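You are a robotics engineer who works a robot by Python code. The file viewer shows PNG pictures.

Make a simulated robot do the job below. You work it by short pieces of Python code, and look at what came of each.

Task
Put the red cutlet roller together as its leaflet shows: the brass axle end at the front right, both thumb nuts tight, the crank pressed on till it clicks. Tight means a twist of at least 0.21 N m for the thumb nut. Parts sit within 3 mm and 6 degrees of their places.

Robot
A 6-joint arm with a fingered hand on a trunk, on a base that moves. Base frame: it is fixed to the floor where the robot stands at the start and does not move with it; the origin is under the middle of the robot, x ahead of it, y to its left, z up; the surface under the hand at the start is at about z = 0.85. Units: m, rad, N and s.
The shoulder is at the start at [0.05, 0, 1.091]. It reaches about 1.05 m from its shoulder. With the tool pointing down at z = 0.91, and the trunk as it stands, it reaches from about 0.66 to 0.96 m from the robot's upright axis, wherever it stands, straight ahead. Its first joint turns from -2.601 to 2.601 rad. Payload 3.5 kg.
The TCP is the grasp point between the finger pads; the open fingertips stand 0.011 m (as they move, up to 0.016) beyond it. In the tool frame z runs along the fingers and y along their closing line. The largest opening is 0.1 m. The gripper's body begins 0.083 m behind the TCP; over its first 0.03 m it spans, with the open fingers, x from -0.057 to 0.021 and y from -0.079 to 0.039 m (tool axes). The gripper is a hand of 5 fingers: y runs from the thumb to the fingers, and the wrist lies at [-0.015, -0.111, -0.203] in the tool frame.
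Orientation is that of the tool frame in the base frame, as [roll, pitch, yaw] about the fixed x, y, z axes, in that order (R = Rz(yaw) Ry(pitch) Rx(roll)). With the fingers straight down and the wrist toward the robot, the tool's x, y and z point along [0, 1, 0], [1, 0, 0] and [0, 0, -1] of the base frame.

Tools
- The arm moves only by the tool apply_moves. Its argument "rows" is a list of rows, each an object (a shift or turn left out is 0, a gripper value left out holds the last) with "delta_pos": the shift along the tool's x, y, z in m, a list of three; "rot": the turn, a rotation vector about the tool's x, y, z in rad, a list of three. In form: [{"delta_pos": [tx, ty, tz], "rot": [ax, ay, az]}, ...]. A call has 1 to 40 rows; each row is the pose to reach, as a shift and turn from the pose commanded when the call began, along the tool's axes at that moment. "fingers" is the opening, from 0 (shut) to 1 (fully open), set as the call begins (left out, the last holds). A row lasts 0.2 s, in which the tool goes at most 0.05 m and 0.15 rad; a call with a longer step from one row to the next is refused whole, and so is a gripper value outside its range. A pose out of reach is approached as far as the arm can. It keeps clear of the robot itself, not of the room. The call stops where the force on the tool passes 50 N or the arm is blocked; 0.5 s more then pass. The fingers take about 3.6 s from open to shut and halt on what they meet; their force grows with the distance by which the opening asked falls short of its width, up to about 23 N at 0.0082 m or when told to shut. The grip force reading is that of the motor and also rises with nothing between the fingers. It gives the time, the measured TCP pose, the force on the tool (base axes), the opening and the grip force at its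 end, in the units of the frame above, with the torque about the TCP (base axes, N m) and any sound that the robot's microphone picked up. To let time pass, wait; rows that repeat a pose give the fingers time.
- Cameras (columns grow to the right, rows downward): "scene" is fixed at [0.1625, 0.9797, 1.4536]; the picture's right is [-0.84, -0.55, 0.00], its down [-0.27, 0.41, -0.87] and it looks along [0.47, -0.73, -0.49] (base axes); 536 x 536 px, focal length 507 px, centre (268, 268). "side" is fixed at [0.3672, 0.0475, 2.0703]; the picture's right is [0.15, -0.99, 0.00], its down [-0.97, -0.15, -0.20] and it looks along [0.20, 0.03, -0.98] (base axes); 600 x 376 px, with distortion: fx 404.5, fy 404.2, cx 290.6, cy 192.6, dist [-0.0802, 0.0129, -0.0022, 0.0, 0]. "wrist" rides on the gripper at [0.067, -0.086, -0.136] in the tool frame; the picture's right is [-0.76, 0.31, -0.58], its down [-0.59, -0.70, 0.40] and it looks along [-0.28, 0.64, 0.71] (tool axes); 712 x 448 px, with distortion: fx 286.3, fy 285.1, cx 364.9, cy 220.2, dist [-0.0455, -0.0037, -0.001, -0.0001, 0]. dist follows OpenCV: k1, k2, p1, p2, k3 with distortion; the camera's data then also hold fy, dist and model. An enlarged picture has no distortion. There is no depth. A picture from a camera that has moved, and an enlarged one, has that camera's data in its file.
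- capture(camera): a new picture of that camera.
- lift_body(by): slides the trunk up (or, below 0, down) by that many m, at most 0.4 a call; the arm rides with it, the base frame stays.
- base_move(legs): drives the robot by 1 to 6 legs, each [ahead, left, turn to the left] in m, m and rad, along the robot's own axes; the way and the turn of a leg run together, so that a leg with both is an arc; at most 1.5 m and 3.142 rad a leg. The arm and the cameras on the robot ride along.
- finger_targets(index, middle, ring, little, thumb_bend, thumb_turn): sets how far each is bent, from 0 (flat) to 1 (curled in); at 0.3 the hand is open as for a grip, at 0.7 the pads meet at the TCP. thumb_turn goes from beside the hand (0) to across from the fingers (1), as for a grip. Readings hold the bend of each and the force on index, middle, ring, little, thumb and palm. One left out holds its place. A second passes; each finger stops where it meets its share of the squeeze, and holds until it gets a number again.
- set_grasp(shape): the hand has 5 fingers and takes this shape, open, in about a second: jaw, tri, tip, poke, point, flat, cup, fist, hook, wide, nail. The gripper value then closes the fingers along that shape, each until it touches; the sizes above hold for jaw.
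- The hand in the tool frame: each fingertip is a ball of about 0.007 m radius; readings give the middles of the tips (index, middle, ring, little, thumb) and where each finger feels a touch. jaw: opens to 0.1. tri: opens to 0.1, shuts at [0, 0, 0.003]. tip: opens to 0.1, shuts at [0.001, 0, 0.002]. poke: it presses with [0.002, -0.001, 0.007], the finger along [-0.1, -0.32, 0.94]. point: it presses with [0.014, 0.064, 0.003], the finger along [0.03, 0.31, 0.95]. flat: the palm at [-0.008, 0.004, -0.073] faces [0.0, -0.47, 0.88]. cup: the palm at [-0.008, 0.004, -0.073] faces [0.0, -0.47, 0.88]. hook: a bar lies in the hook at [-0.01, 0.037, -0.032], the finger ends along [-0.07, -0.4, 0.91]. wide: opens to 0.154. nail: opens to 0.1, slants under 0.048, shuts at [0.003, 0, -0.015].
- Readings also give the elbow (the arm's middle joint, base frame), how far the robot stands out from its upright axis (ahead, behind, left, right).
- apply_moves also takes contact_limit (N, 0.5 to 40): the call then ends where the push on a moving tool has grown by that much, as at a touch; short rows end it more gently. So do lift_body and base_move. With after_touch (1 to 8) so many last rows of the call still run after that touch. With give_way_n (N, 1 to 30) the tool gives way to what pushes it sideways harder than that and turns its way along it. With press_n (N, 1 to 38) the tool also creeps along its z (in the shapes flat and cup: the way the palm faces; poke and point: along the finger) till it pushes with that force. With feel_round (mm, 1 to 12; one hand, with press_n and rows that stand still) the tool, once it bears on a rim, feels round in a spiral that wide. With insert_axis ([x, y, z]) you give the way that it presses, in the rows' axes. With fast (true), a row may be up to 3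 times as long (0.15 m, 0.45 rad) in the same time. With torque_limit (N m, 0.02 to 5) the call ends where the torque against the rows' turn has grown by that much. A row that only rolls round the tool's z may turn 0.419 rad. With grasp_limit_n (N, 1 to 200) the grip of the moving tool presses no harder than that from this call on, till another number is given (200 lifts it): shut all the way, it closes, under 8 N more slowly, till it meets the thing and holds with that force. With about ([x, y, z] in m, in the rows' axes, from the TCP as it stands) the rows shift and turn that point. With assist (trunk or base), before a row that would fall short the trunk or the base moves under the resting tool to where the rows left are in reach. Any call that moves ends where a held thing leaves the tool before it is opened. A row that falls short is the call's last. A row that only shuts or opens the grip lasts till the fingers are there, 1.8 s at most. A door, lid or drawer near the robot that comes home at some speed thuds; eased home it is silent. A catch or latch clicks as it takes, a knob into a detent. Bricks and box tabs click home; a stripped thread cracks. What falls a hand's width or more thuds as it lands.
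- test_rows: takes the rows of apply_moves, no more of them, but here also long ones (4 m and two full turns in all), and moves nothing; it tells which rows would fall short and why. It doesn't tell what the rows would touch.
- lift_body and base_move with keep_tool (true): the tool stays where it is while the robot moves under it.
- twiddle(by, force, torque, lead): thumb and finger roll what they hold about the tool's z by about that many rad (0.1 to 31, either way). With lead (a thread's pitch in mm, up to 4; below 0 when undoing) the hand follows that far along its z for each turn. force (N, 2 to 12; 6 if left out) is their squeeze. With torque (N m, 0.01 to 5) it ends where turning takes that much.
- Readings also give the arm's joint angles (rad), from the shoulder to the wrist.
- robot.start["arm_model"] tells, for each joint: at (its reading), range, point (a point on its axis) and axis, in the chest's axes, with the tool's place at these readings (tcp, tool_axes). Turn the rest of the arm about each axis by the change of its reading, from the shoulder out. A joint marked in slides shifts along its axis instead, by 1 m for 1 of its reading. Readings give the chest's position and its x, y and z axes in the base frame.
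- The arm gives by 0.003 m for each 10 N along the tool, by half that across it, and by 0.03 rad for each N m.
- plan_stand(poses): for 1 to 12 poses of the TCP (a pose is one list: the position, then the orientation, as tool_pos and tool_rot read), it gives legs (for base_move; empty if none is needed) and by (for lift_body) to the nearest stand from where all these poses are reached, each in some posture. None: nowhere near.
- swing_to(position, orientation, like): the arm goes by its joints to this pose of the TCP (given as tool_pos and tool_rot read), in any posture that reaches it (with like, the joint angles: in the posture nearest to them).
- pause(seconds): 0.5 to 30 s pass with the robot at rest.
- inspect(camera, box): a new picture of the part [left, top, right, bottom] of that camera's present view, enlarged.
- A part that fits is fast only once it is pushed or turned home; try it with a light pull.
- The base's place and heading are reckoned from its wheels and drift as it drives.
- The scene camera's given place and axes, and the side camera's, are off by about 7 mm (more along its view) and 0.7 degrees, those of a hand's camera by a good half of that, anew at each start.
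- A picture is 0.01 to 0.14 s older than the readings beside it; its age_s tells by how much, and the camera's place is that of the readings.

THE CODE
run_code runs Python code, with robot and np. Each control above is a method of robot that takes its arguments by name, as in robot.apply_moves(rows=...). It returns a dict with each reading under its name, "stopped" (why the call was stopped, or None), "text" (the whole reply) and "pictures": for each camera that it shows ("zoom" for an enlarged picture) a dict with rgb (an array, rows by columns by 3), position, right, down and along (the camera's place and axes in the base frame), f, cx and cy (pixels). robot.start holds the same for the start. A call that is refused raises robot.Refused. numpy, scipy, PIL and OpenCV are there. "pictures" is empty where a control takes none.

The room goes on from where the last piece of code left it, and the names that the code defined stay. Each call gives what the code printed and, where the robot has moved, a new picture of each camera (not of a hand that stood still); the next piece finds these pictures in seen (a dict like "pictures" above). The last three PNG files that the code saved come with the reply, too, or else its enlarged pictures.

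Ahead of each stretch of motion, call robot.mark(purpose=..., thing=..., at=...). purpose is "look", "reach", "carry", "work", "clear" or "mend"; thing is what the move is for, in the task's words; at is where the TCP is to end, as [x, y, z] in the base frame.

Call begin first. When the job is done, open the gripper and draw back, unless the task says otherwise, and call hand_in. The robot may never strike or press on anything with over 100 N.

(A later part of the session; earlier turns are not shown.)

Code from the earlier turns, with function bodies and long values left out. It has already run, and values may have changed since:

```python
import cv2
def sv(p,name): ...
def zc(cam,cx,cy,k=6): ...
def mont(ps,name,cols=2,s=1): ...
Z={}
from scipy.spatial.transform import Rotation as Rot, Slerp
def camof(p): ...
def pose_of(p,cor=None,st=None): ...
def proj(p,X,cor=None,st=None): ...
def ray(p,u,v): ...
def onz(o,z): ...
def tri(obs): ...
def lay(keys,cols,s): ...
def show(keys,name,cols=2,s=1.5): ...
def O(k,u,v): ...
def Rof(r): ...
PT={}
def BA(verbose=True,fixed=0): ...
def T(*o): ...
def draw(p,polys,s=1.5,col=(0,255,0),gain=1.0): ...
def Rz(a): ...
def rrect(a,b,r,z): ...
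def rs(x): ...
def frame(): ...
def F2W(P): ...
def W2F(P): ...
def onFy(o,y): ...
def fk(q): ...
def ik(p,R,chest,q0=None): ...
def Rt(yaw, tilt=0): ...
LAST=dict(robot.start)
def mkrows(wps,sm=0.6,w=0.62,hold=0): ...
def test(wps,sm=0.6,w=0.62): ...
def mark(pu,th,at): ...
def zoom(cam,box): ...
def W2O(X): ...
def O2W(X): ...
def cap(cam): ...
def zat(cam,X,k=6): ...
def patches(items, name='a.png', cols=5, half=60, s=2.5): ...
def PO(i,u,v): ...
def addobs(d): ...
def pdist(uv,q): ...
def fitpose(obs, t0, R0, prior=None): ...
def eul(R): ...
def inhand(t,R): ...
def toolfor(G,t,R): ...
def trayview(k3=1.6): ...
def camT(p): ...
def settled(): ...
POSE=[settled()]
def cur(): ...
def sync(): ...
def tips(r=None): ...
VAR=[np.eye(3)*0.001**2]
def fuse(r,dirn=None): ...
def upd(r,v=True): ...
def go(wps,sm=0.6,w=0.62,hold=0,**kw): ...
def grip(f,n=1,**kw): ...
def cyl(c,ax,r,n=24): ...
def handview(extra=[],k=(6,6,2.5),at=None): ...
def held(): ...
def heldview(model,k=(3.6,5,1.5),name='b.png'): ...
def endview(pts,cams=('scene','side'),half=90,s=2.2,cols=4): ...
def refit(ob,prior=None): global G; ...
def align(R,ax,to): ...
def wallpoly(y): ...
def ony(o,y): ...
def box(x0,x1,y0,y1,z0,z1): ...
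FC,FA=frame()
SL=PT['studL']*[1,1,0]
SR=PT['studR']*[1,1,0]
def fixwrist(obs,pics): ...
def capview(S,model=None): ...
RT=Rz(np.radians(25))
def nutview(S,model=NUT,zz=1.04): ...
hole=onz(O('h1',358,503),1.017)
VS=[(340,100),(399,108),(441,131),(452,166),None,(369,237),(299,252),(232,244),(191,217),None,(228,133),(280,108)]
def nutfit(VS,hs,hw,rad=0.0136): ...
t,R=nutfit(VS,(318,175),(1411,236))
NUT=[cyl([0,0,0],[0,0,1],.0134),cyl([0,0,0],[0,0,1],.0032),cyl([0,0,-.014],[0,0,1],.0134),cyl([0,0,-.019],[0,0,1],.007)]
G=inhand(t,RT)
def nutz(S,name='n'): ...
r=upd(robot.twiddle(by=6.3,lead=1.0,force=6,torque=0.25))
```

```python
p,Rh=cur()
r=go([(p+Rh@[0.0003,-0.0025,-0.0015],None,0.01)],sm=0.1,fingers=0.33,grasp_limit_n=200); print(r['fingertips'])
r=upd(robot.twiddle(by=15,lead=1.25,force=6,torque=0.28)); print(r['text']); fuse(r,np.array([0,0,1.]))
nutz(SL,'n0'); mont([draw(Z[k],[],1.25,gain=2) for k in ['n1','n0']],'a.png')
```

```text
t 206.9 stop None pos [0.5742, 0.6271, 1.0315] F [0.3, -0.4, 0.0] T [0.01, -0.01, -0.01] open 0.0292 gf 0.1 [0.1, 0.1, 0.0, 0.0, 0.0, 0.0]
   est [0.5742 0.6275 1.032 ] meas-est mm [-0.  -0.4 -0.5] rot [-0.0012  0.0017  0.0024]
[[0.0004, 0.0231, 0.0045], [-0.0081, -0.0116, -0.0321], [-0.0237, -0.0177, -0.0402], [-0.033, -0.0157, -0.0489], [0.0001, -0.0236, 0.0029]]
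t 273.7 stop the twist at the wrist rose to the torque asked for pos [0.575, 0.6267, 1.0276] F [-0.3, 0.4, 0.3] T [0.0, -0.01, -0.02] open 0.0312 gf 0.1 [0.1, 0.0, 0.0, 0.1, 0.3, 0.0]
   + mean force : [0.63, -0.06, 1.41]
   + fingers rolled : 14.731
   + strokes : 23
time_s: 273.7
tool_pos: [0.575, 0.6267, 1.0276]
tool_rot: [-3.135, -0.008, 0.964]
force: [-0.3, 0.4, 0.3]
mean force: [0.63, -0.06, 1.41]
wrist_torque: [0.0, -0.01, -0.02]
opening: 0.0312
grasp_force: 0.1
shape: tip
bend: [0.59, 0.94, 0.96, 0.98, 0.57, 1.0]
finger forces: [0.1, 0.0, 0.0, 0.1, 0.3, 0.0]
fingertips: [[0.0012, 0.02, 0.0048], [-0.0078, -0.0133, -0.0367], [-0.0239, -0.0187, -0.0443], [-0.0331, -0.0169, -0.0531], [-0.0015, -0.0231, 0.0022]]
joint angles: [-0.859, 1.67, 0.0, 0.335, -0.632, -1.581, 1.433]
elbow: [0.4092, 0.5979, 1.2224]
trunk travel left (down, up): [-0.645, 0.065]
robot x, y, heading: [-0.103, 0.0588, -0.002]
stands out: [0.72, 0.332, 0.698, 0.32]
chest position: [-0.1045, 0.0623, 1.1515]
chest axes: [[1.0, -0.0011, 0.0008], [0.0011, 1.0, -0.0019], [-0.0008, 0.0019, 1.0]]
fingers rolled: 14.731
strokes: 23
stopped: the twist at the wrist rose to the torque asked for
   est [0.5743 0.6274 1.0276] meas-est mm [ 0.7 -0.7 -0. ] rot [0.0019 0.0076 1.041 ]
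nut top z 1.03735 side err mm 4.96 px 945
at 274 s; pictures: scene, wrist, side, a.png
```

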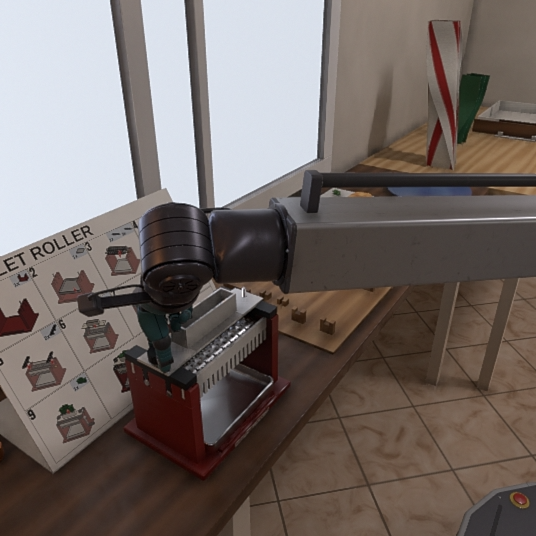

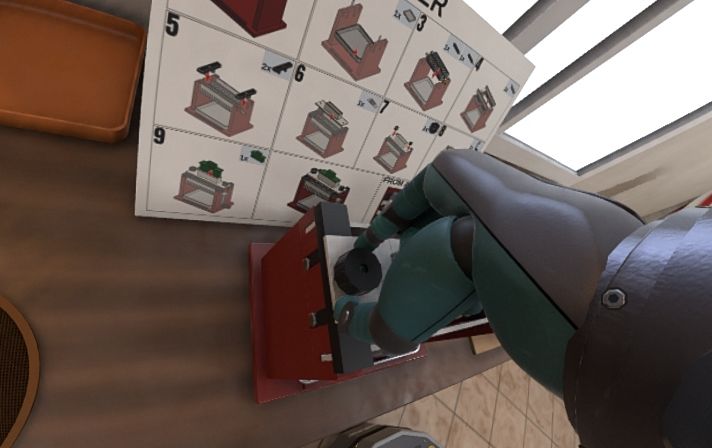

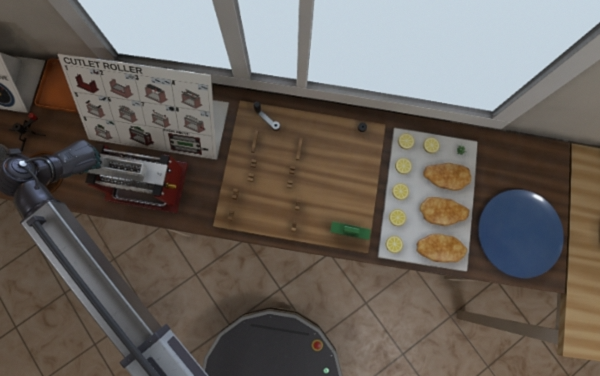

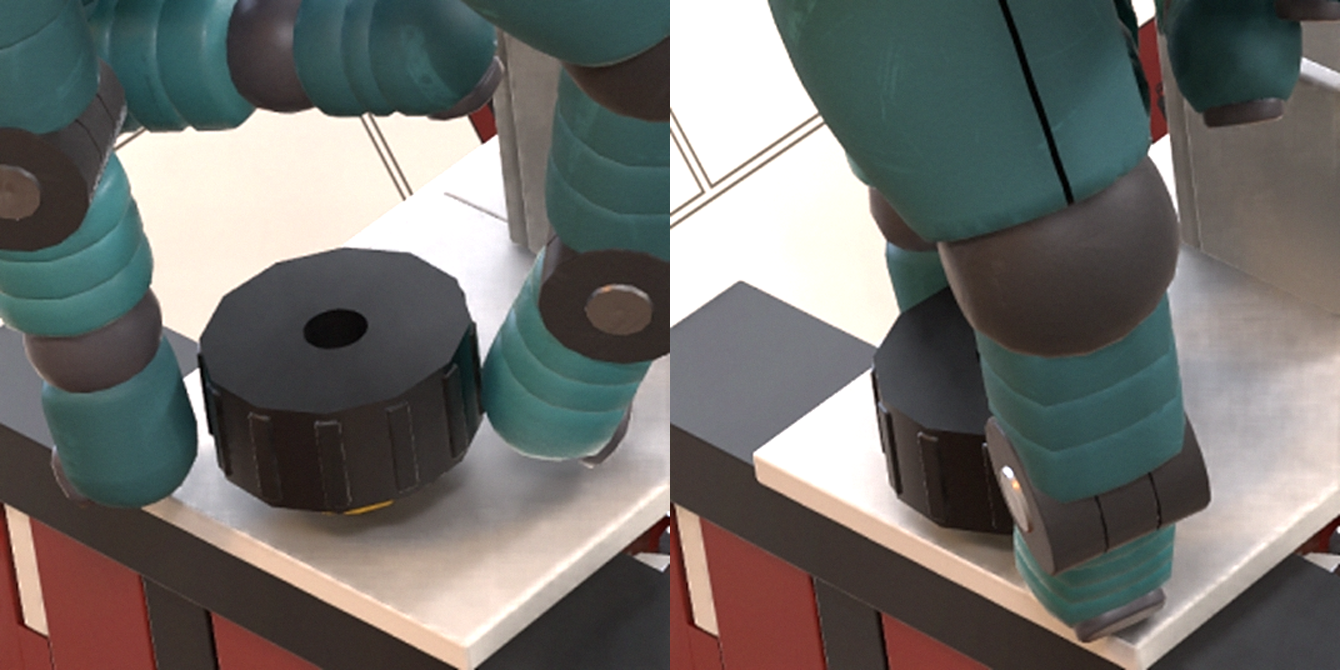

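```python
p,Rh=cur()
r=go([(np.array([0.5741,0.6272,1.0312]),Rt(20,0),0.01)],sm=0.3,fingers=0.35); print(r['fingertips'])
nutz(SL,'n0')
r=grip(0.0); print(r['fingertips'])
nutz(SL,'n1'); mont([draw(Z[k],[],1.25,gain=2) for k in ['n0','n1']],'a.png')
```

```text
t 276.0 stop None pos [0.575, 0.6262, 1.0318] F [0.1, 0.6, -0.2] T [0.03, 0.02, 0.0] open 0.0379 gf 0.0 [0.0, 0.1, 0.0, 0.1, 0.0, 0.0]
   est [0.5742 0.627  1.0315] meas-est mm [ 0.8 -0.8  0.3] rot [-0.0026  0.003   0.0019]
[[0.0002, 0.0254, 0.0033], [-0.0079, -0.012, -0.0336], [-0.0237, -0.017, -0.041], [-0.0332, -0.0159, -0.0488], [-0.0002, -0.0269, 0.0037]]
nut top z 1.0356 side err mm 0.06 px 916
t 278.3 stop None pos [0.5738, 0.6262, 1.0302] F [-1.6, 0.4, -0.6] T [0.01, 0.0, 0.06] open 0.0245 gf 22.8 [19.8, 0.1, 0.1, 0.0, 20.3, 0.0]
   + mean force : [0.04, -0.06, -0.15]
   + touch : [[0.0002, 0.0127, 0.0033], None, None, None, [0.0002, -0.0126, 0.0015]]
   est [0.5742 0.6269 1.031 ] meas-est mm [-0.4 -0.7 -0.8] rot [-0.0022  0.0016 -0.0024]
[[0.0, 0.0175, 0.0029], [-0.0086, -0.0156, -0.0377], [-0.0235, -0.0178, -0.0455], [-0.0307, -0.0188, -0.0551], [-0.0005, -0.0181, 0.0023]]
nut top z 1.0355 side err mm 0.05 px 860
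at 278 s; pictures: scene, wrist, side, a.png
```

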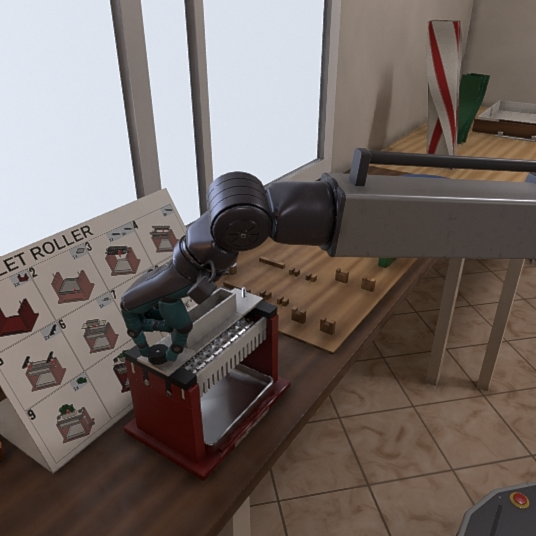

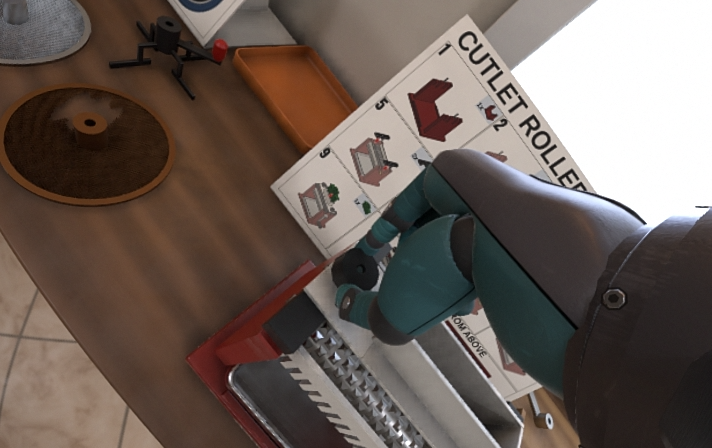

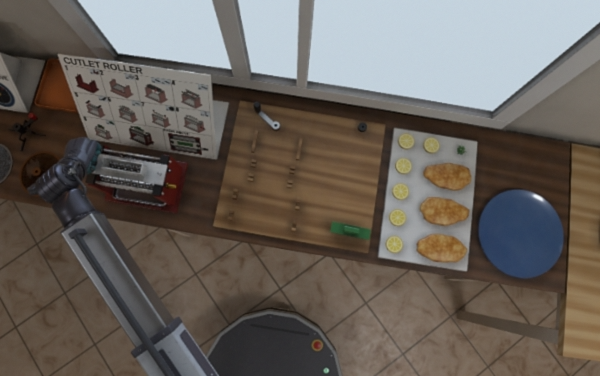

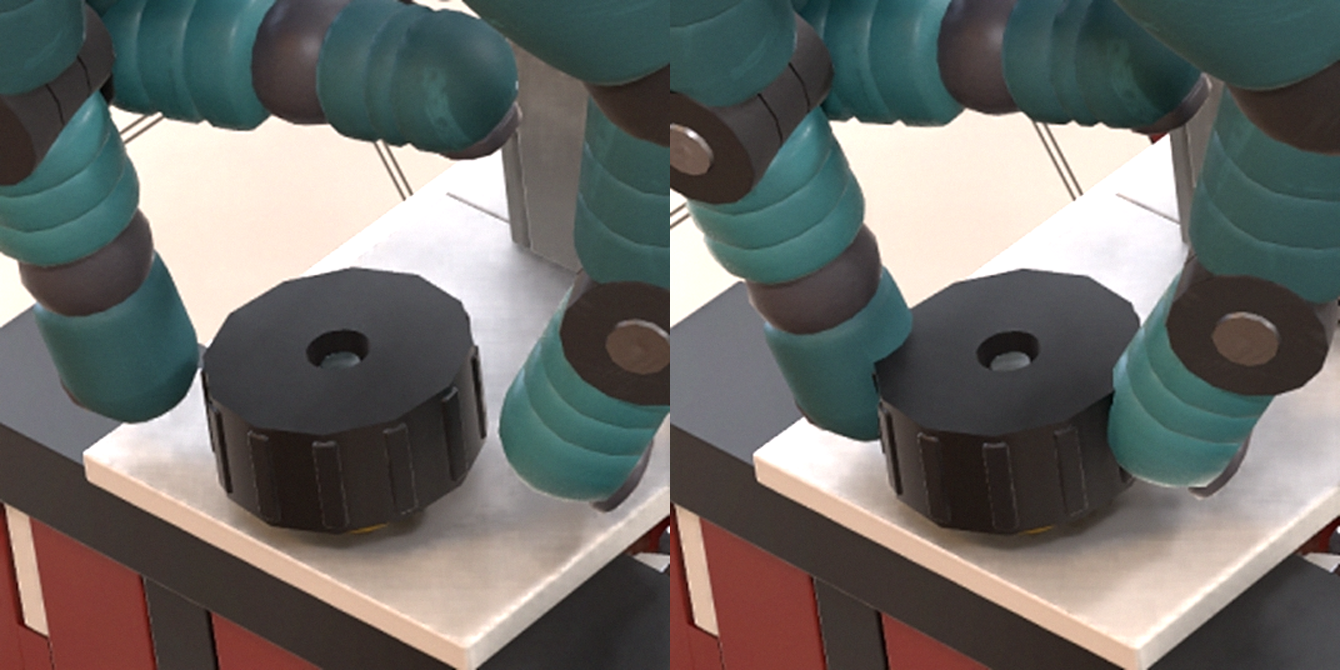

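```python
def twist(a=0.6,lim=0.29,step=0.04):
    n=int(round(a/step)); rows=[{'rot':[0,0,step*(i+1)]} for i in range(n)]
    r=upd(robot.apply_moves(rows=rows,torque_limit=lim)); p,R=cur(); e=Rot.from_matrix(R.T@Rof(r)).as_rotvec()
    POSE[0]=(p,R@Rot.from_rotvec([0,0,e[2]]).as_matrix()); fuse(r); print('turned',e[2],r['fingertips']); return r
r=twist()
nutz(SL,'n0'); mont([draw(Z[k],[],1.25,gain=2) for k in ['n1','n0']],'a.png')
```

```text
t 283.0 stop stopped in row 12: the torque grew by the amount asked; the commanded pose is now the measured one pos [0.5749, 0.6257, 1.03] F [0.6, -3.1, 0.7] T [0.01, 0.0, 0.31] open 0.0223 gf 23.4 [23.5, 0.1, 0.0, 0.0, 24.2, 0.0]
   + touch : [[0.0021, 0.0138, 0.0046], None, None, None, [0.0014, -0.0144, 0.0021]]
   est [0.5743 0.6267 1.0308] meas-est mm [ 0.6 -1.  -0.8] rot [-0.0052  0.0021  0.    ]
turned 0.42794977922222455 [[0.0025, 0.0171, 0.0042], [-0.0075, -0.0154, -0.0488], [-0.0235, -0.0209, -0.0546], [-0.0322, -0.0166, -0.0636], [0.0, -0.0176, 0.0031]]
nut top z 1.0355 side err mm 0.0 px 851
at 283 s; pictures: scene, wrist, side, a.png
```

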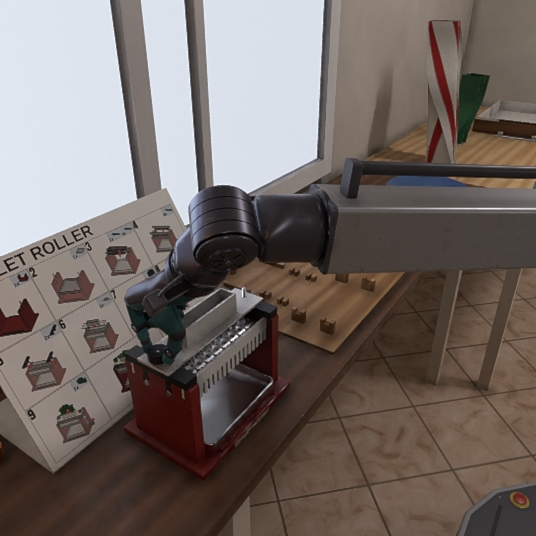

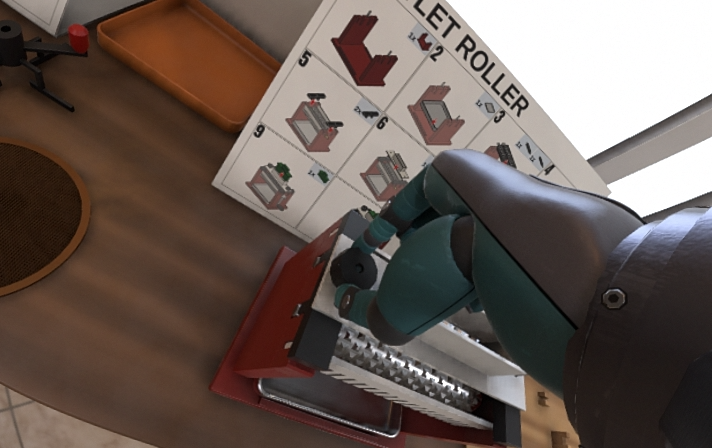

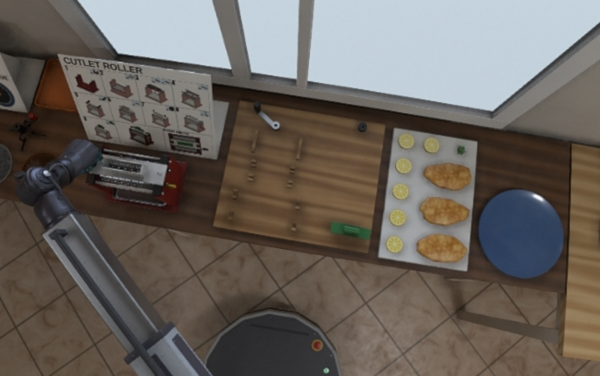

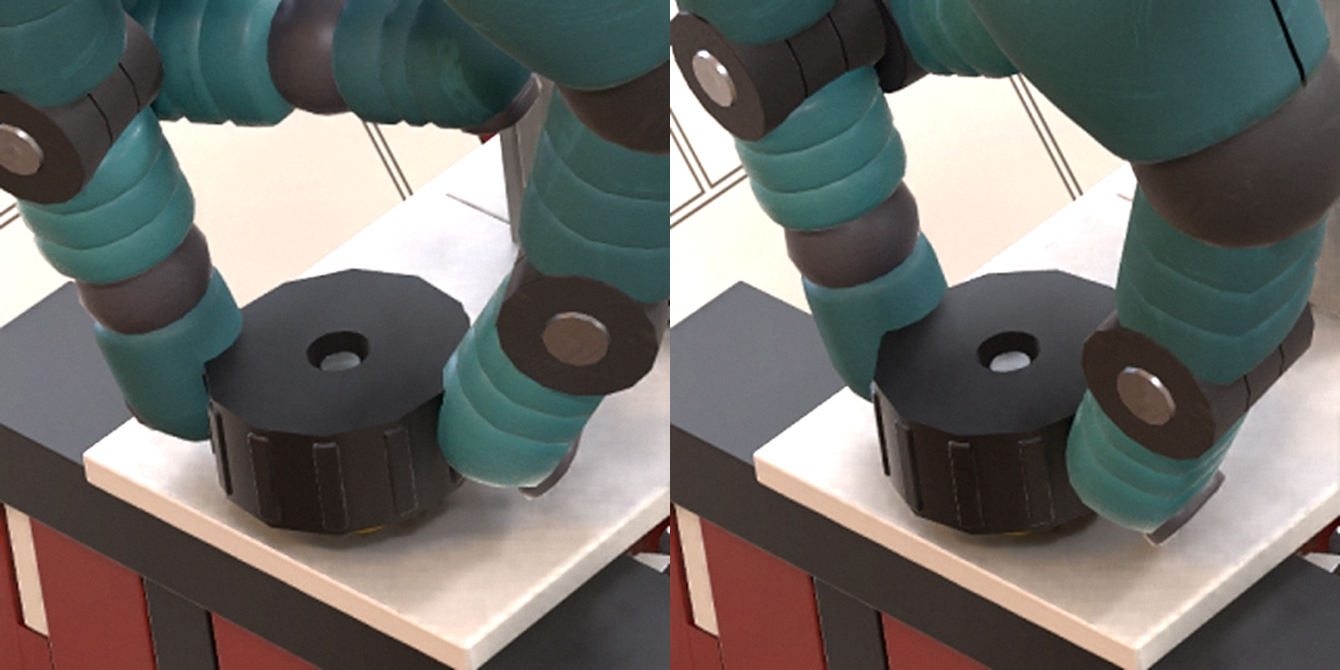

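```python
p,Rh=cur(); mark('clear','near thumb nut',p+[0,0,0.06])
r=grip(0.37)
Rg=Rt(-15,0); g=PT['nutF']+[0.0012,-0.0003,-0.0038]
mark('reach','far thumb nut',g)
wp=[(p+[0,0,0.035],None,0.09),([0.576,0.60,1.095],None,0.15),([0.63,0.30,1.085],Rt(-8,0)),(g+[-0.03,0.02,0.09],Rg),(g+[-0.003,0,0.035],None,0.13),(g+[0,0,0.018],None,0.06)]
test(wp); print(ik(g,Rg,np.array(LAST['chest position'])))
r=go(wp,fingers=0.38); print(r['fingertips'])
handview([m+PT['nutF'] for m in NUT],k=(7,7,3))
```

```text
t 284.5 stop None pos [0.5748, 0.6262, 1.0296] F [0.2, 0.1, -0.3] T [0.01, 0.03, -0.01] open 0.0411 gf 0.0 [0.0, 0.0, 0.0, 0.0, 0.1, 0.1]
   + mean force : [0.2, -0.54, 0.3]
   est [0.5744 0.6266 1.0305] meas-est mm [ 0.4 -0.4 -0.9] rot [-0.0025  0.0017  0.014 ]
30 every row is in reach
fingertips at the last pose, as now bent (base frame): [[0.867, -0.11, 0.884], [0.826, -0.108, 0.924], [0.818, -0.12, 0.931], [0.816, -0.13, 0.939], [0.815, -0.095, 0.885]]
[ 0.1861  1.4775 -0.      0.3261 -0.0612 -0.8333  0.1021]
t 291.5 stop None pos [0.842, -0.1027, 0.888] F [0.9, 0.4, 0.1] T [0.0, -0.01, 0.03] open 0.0386 gf 0.1 [0.1, 0.0, 0.0, 0.0, 0.0, 0.0]
   est [ 0.8458 -0.1005  0.8904] meas-est mm [-3.8 -2.2 -2.4] rot [0.0006 0.002  0.009 ]
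[[0.0, 0.0253, 0.0047], [-0.0088, -0.0119, -0.0333], [-0.0242, -0.0162, -0.0402], [-0.0329, -0.016, -0.0494], [0.0002, -0.0275, 0.0028]]
at 292 s; pictures: scene, wrist, side, b.png
```

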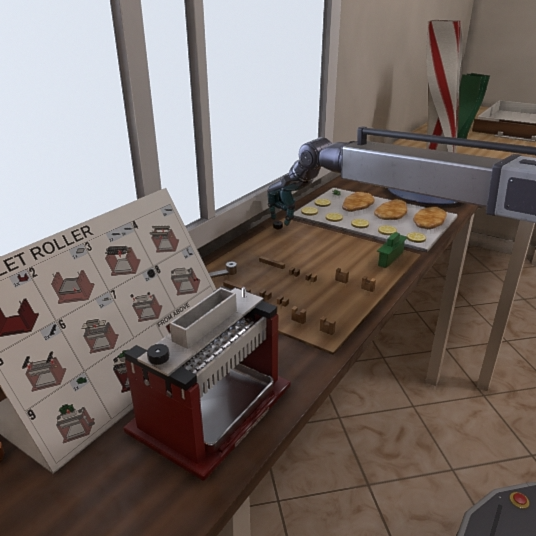

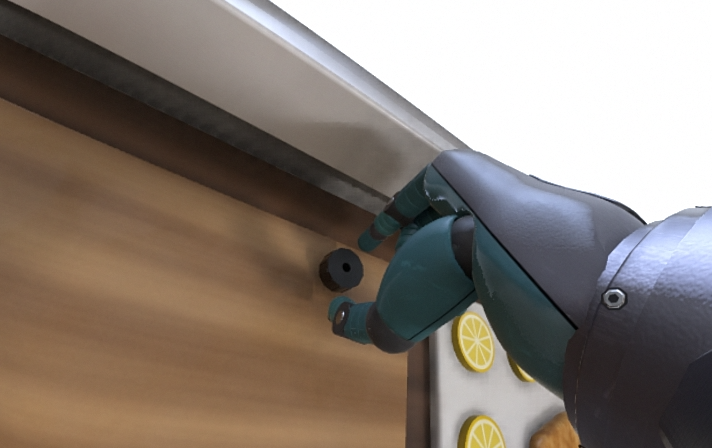

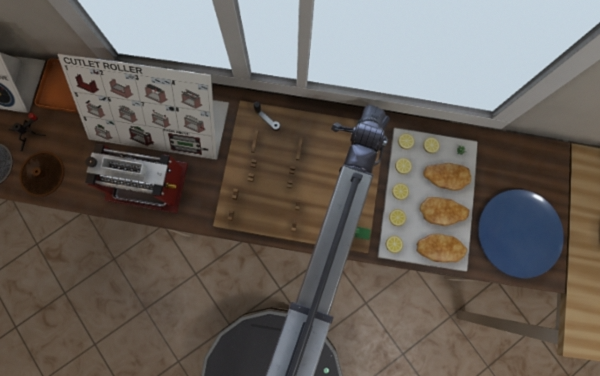

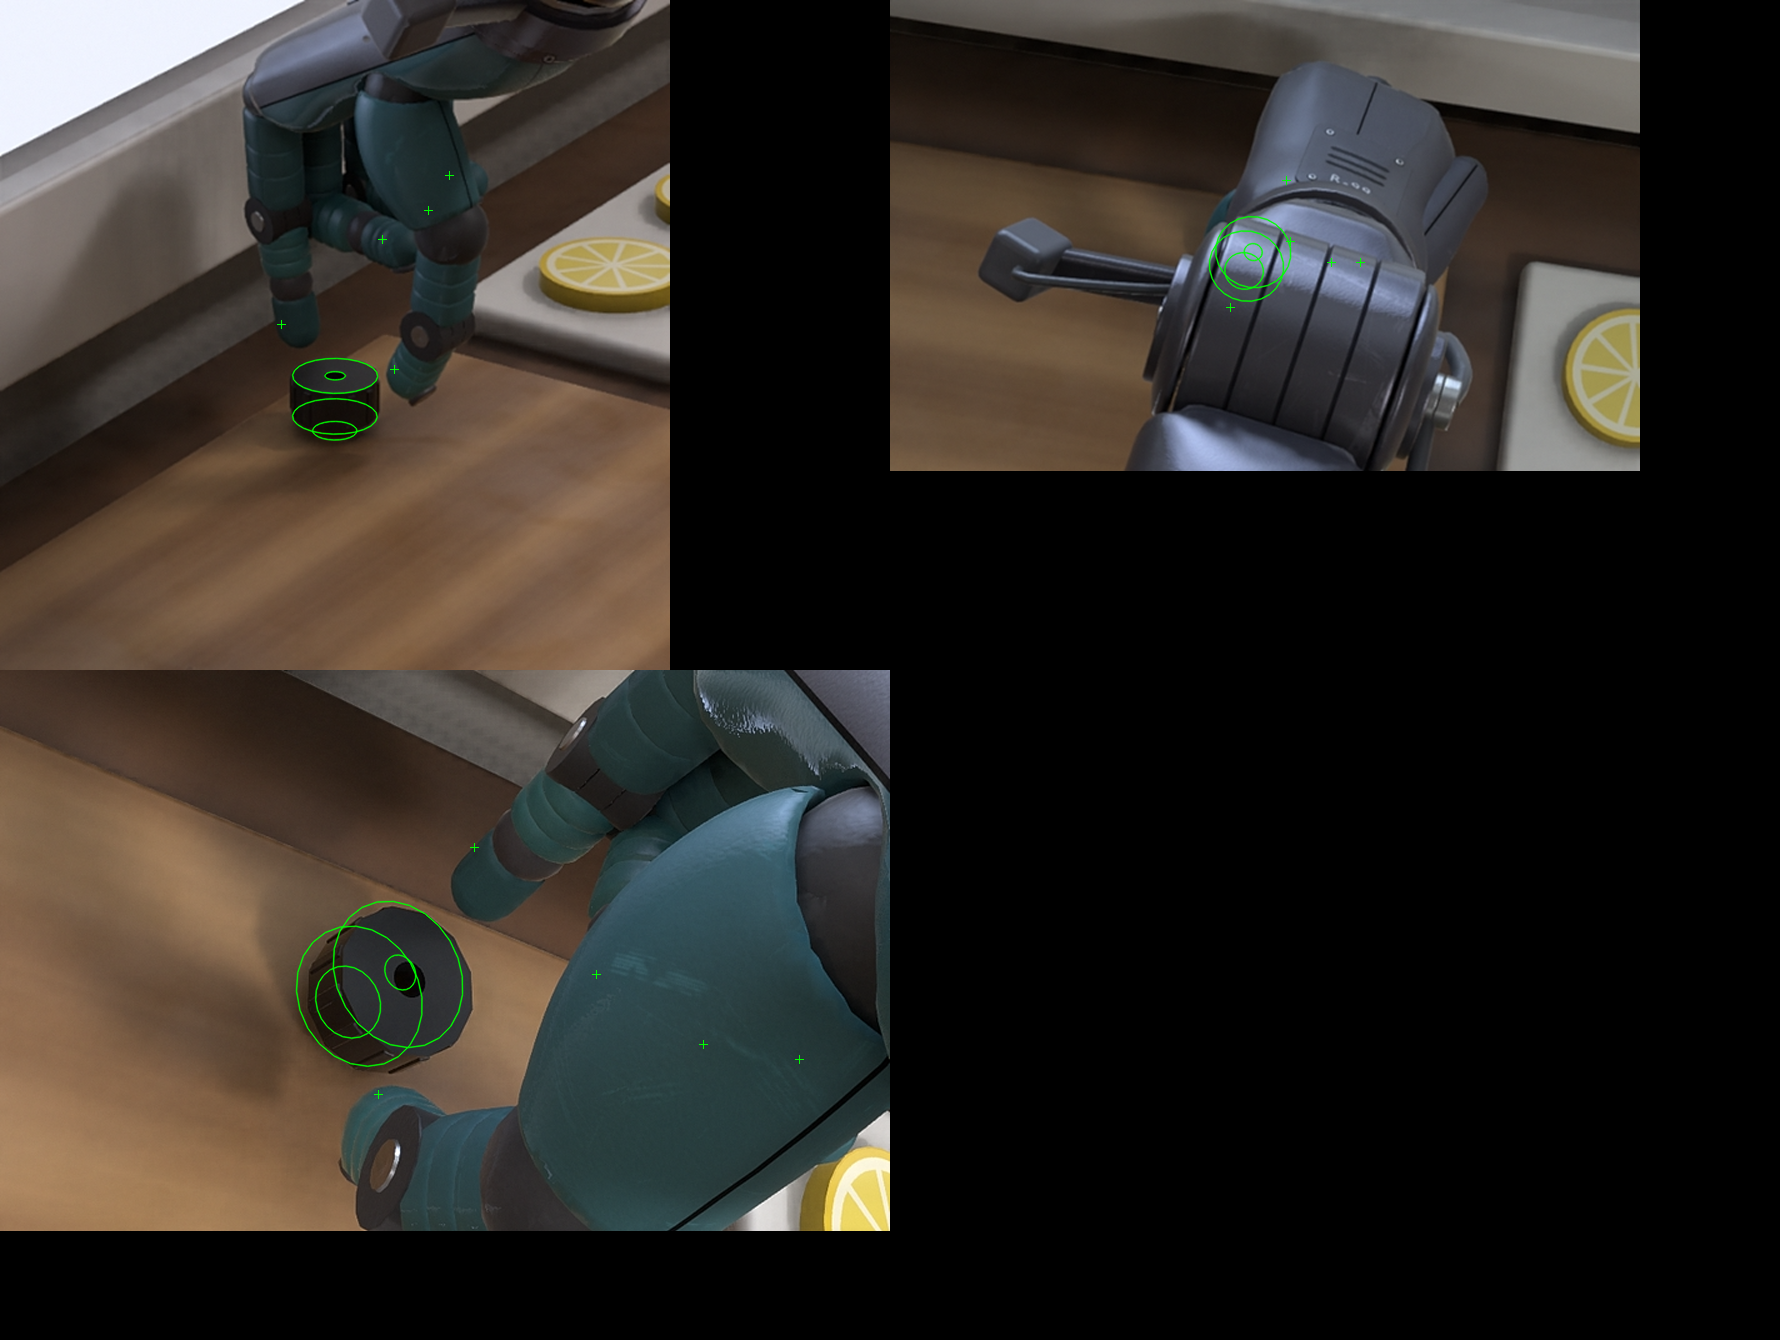

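```python
ps,Rs=settled(); print(ps,Rs)
POSE[0]=(np.array([0.8425,-0.1015,0.889]),Rof(LAST)); VAR[0]=np.eye(3)*0.001**2
handview([np.array([PT['nutF']])])
```

```text
[ 0.8389 -0.1055  0.8891] [[ 0.2647  0.9643 -0.003 ]
 [ 0.9643 -0.2647  0.0022]
 [ 0.0013 -0.0035 -1.    ]]
at 292 s; pictures: b.png
```

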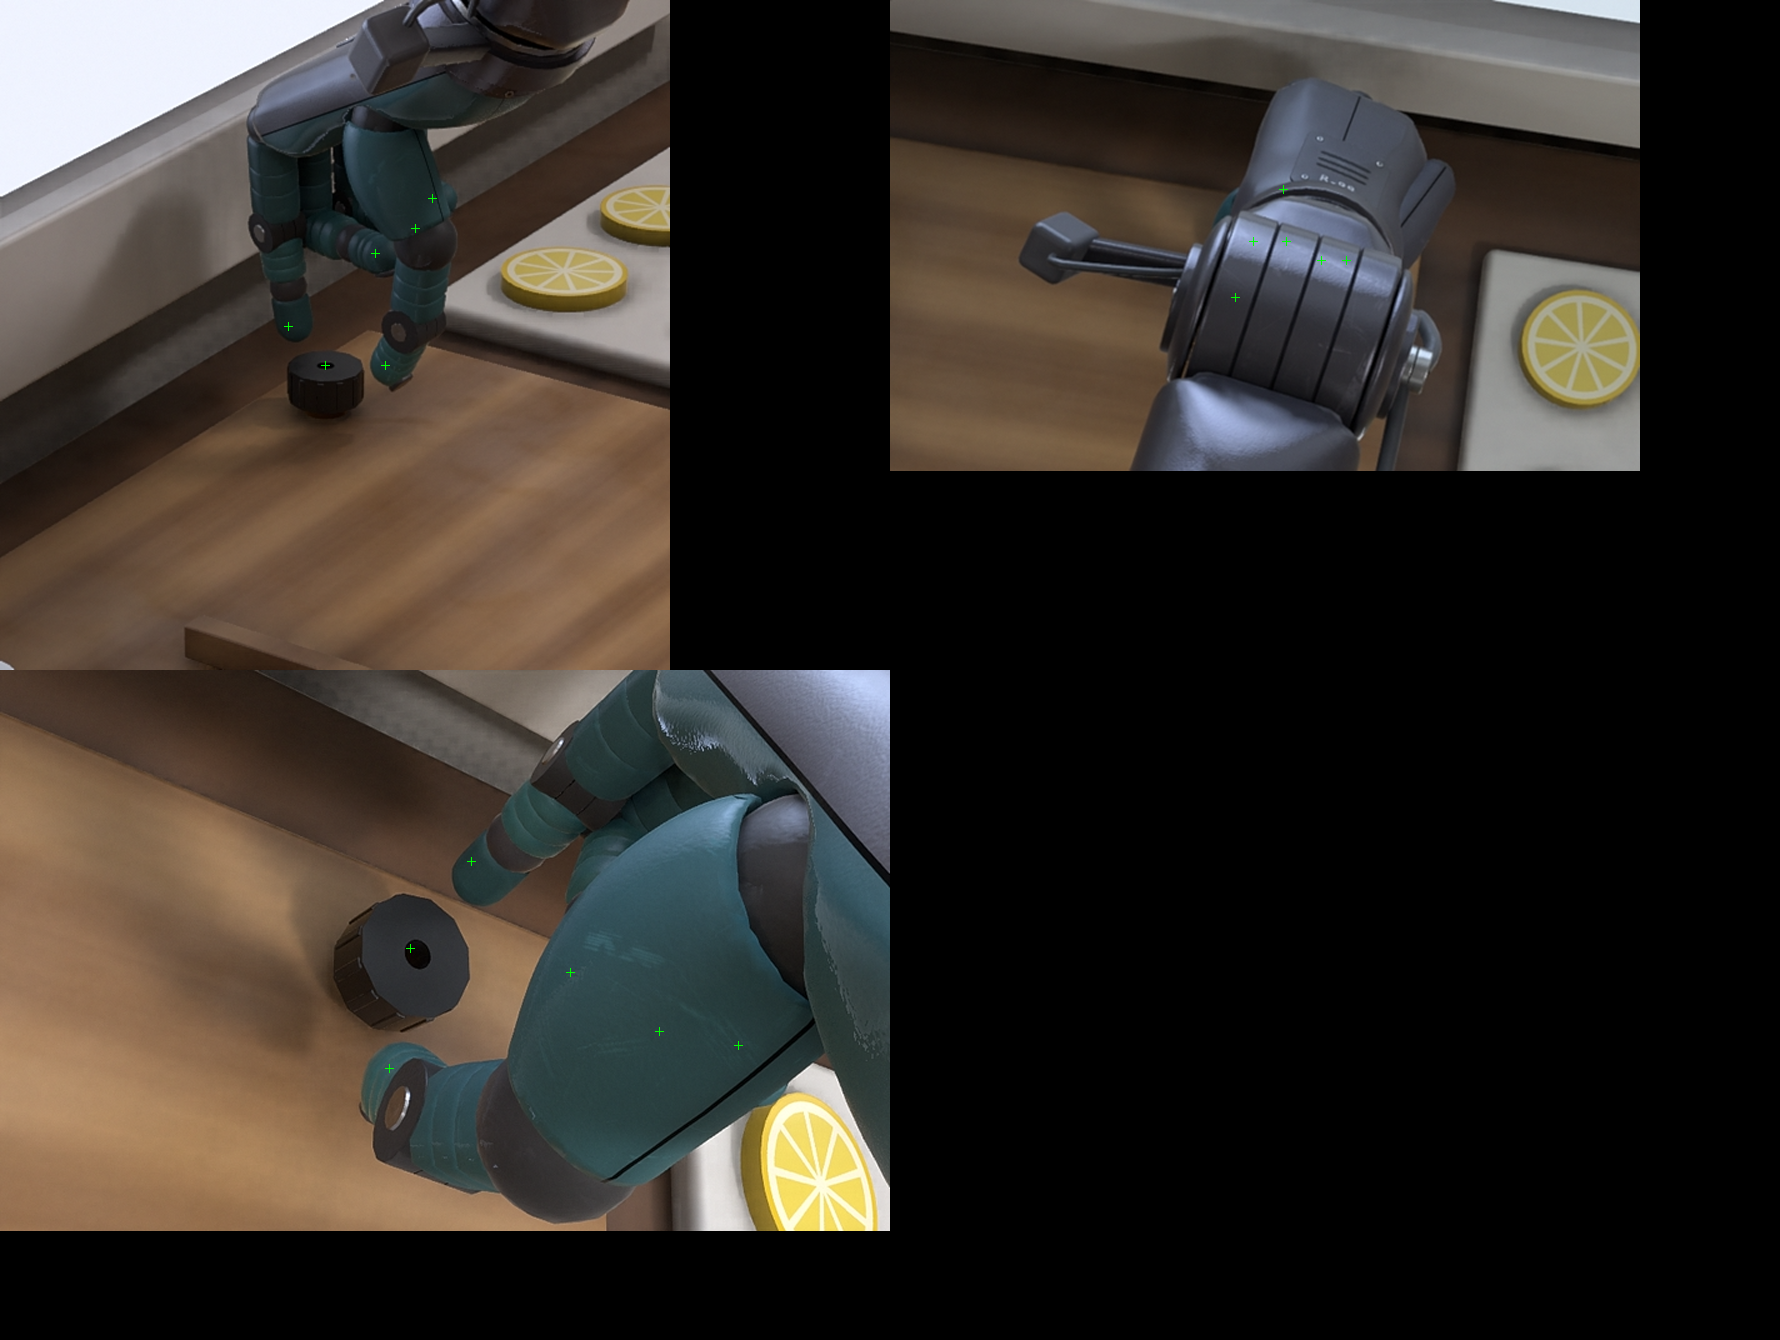

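```python
ps,Rs=settled()
for z in (0.8759,0.8769,0.8779):
    e=Rs.T@(onz(O('h3',417.5,954.5),z)-ps); print(z,e, 'TCP implied',PT['nutF']-Rs@e)
```

```text
0.8759 [0.0046 0.0051 0.0132] TCP implied [ 0.8392 -0.1029  0.8901]
0.8769 [0.005  0.0044 0.0122] TCP implied [ 0.8397 -0.1034  0.8891]
0.8779 [0.0054 0.0038 0.0112] TCP implied [ 0.8402 -0.104   0.8881]
at 292 s; pictures: none, as the robot has not moved
```

```python
POSE[0]=(np.array([0.8406,-0.1028,0.8890]),Rof(LAST)); VAR[0]=np.eye(3)*0.0007**2
p,R=cur(); tg=p+R@np.array([0.0036,0.0052,0]); tg[2]=0.873
mark('reach','thumb nut',tg)
r=go([(np.r_[tg[:2],0.885],None,0.03),(tg,None,0.03)],sm=0.4,contact_limit=5)
r=grip(0.0,grasp_limit_n=8); print(r['fingertips'])
handview([np.array([PT['nutF']])],k=(8,6,3))
```

```text
t 293.1 stop None pos [0.8479, -0.0996, 0.8732] F [0.1, 0.7, -0.6] T [0.02, 0.01, -0.05] open 0.0386 gf 0.0 [0.0, 0.0, 0.0, 0.0, 0.0, 0.1]
   est [ 0.8469 -0.1004  0.8731] meas-est mm [1.  0.8 0.1] rot [-0.  0.  0.]
t 294.6 stop None pos [0.8477, -0.0993, 0.873] F [0.0, -0.5, -0.9] T [-0.01, 0.02, 0.04] open 0.0217 gf 7.9 [7.5, 0.0, 0.0, 0.0, 7.8, 0.0]
   + mean force : [-0.13, 0.4, 0.11]
   + touch : [[-0.001, 0.0115, 0.0034], None, None, None, [-0.0007, -0.0151, 0.003]]
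   est [ 0.8471 -0.1002  0.873 ] meas-est mm [ 0.6  0.9 -0. ] rot [-0.  0.  0.]
[[-0.0003, 0.0169, 0.0028], [-0.0091, -0.0139, -0.0389], [-0.0238, -0.0183, -0.0455], [-0.0313, -0.0167, -0.0554], [-0.0002, -0.0203, 0.0032]]
at 295 s; pictures: scene, wrist, side, b.png
```

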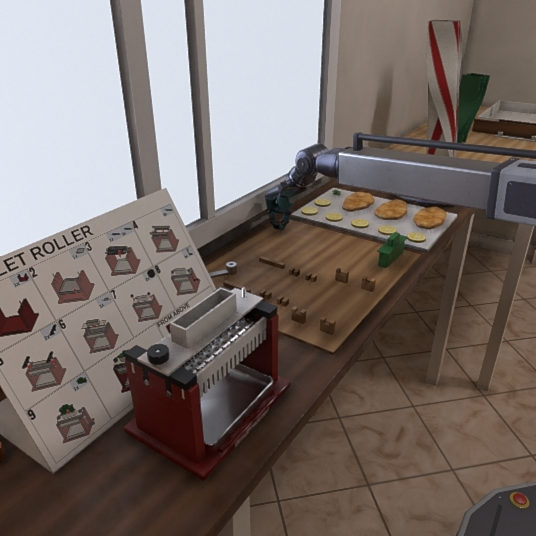

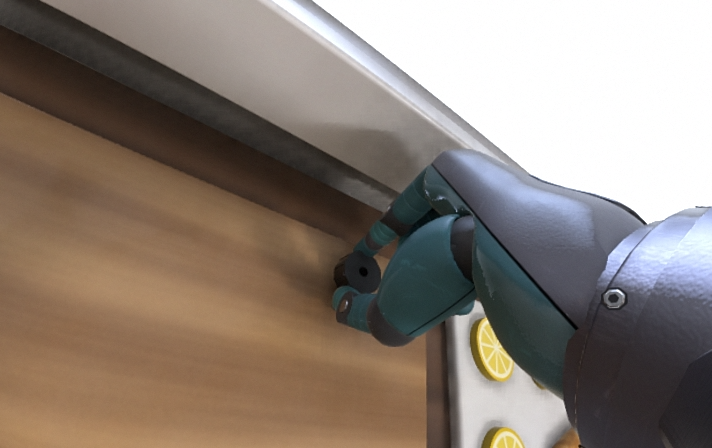

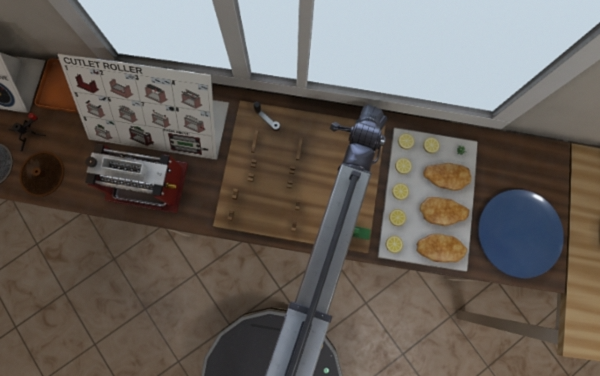

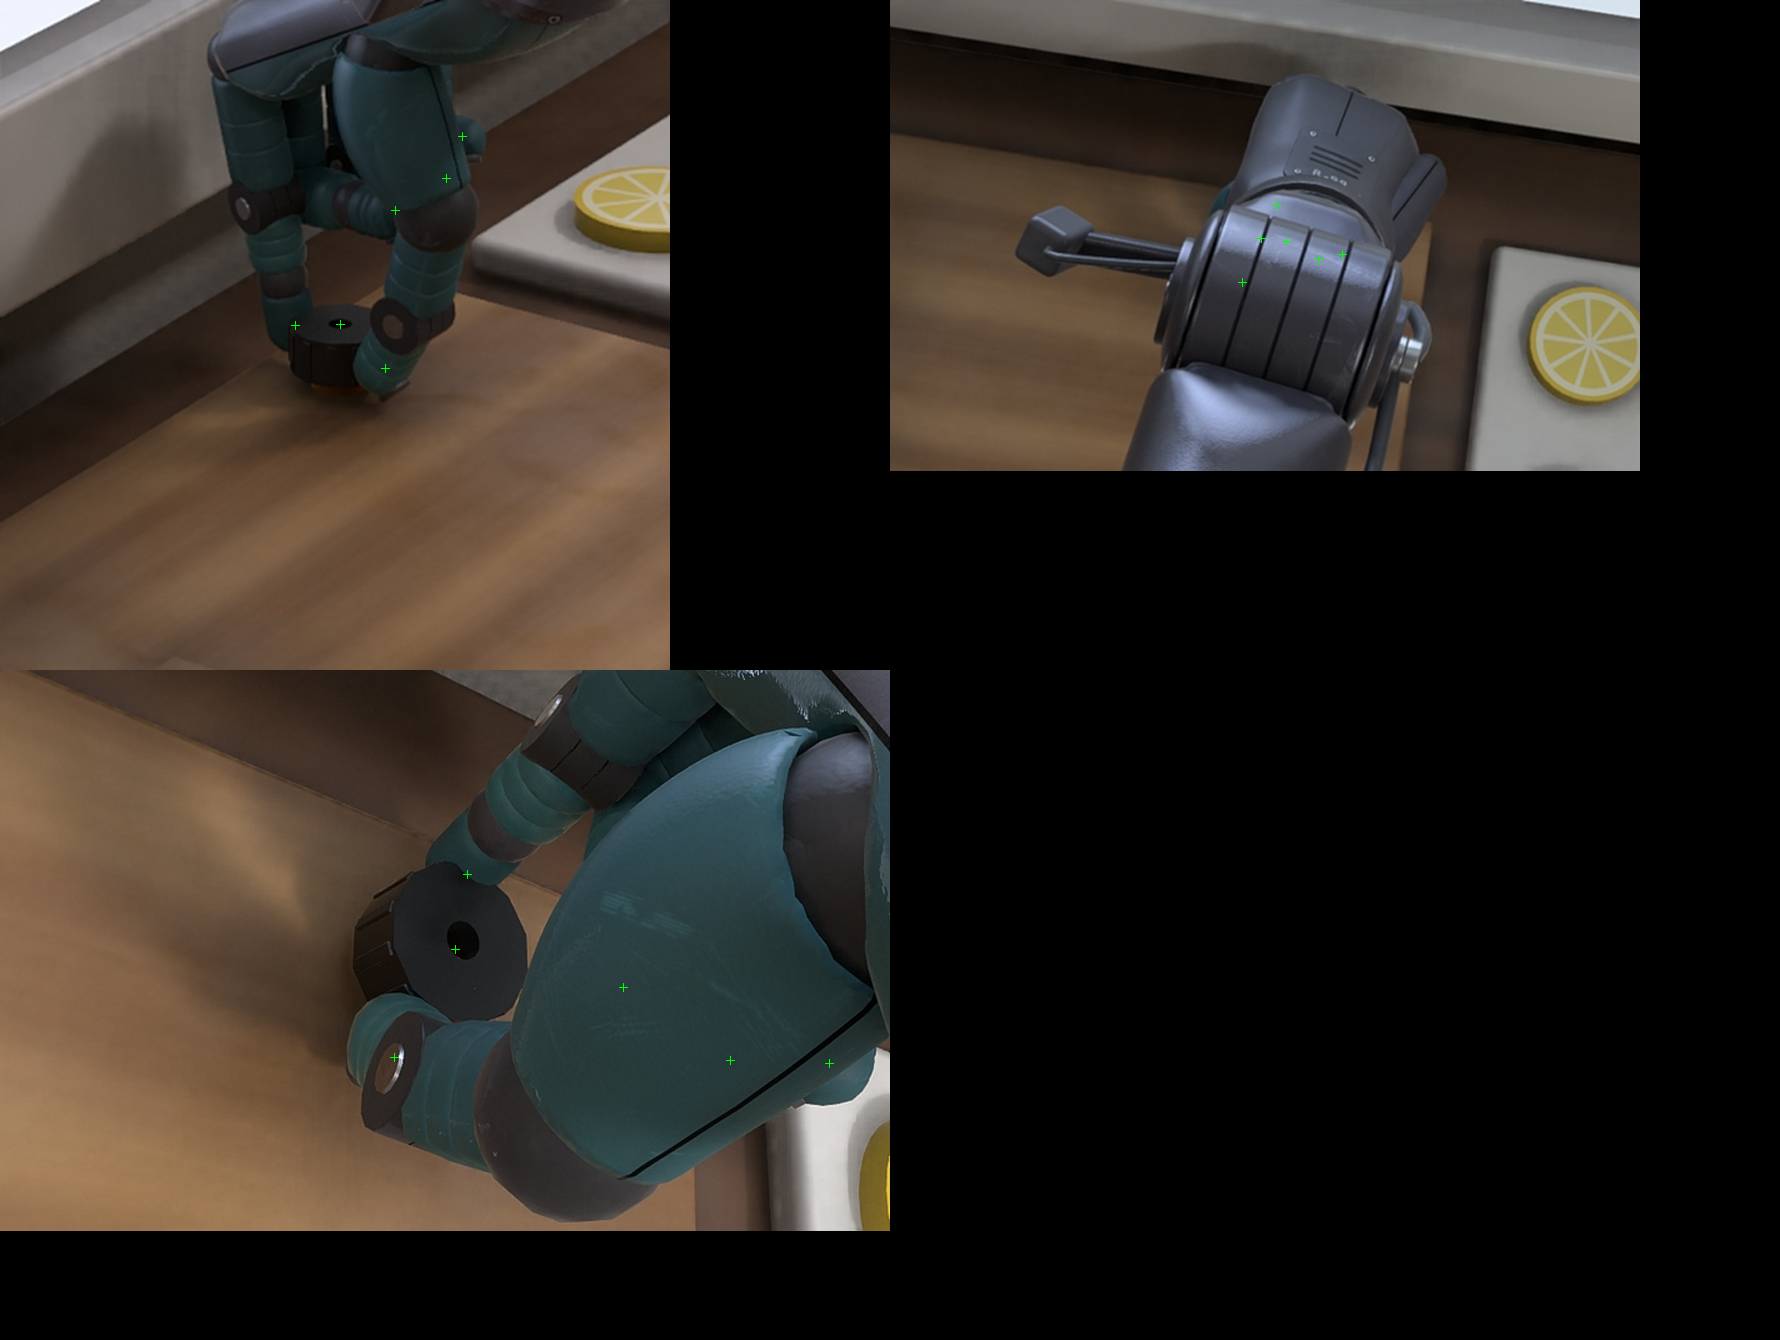

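```python
G=inhand(PT['nutF'],np.eye(3)); print(G[0])
Rn=Rt(28,0); Rp=Rn@G[1]
ph,Rh=toolfor(G,SR+[0,0,1.058],Rp)
p,R=cur()
mark('carry','thumb nut',ph-[0,0,0.019])
r=go([(p+[-0.003,0,0.03],None,0.1),((0.79,-0.06,0.98),Rt(-10,0),0.2),((0.60,0.26,1.075),Rt(18,0),0.22),(ph+[0,0,0.022],Rh,0.2),(ph,Rh,0.06)])
nutview(SR)
```

```text
[-0.0001 -0.0019 -0.0038]
t 300.1 stop None pos [0.5727, 0.4376, 1.0542] F [-0.1, -0.3, 0.0] T [0.01, 0.01, 0.02] open 0.0225 gf 7.4 [7.0, 0.0, 0.0, 0.0, 7.2, 0.0]
   + touch : [[-0.0004, 0.0133, 0.0034], None, None, None, [0.0005, -0.0135, 0.0023]]
   est [0.5735 0.4371 1.0542] meas-est mm [-0.8  0.5  0. ] rot [-0.0036  0.002   0.0005]
at 300 s; pictures: scene, wrist, side, a.png
```

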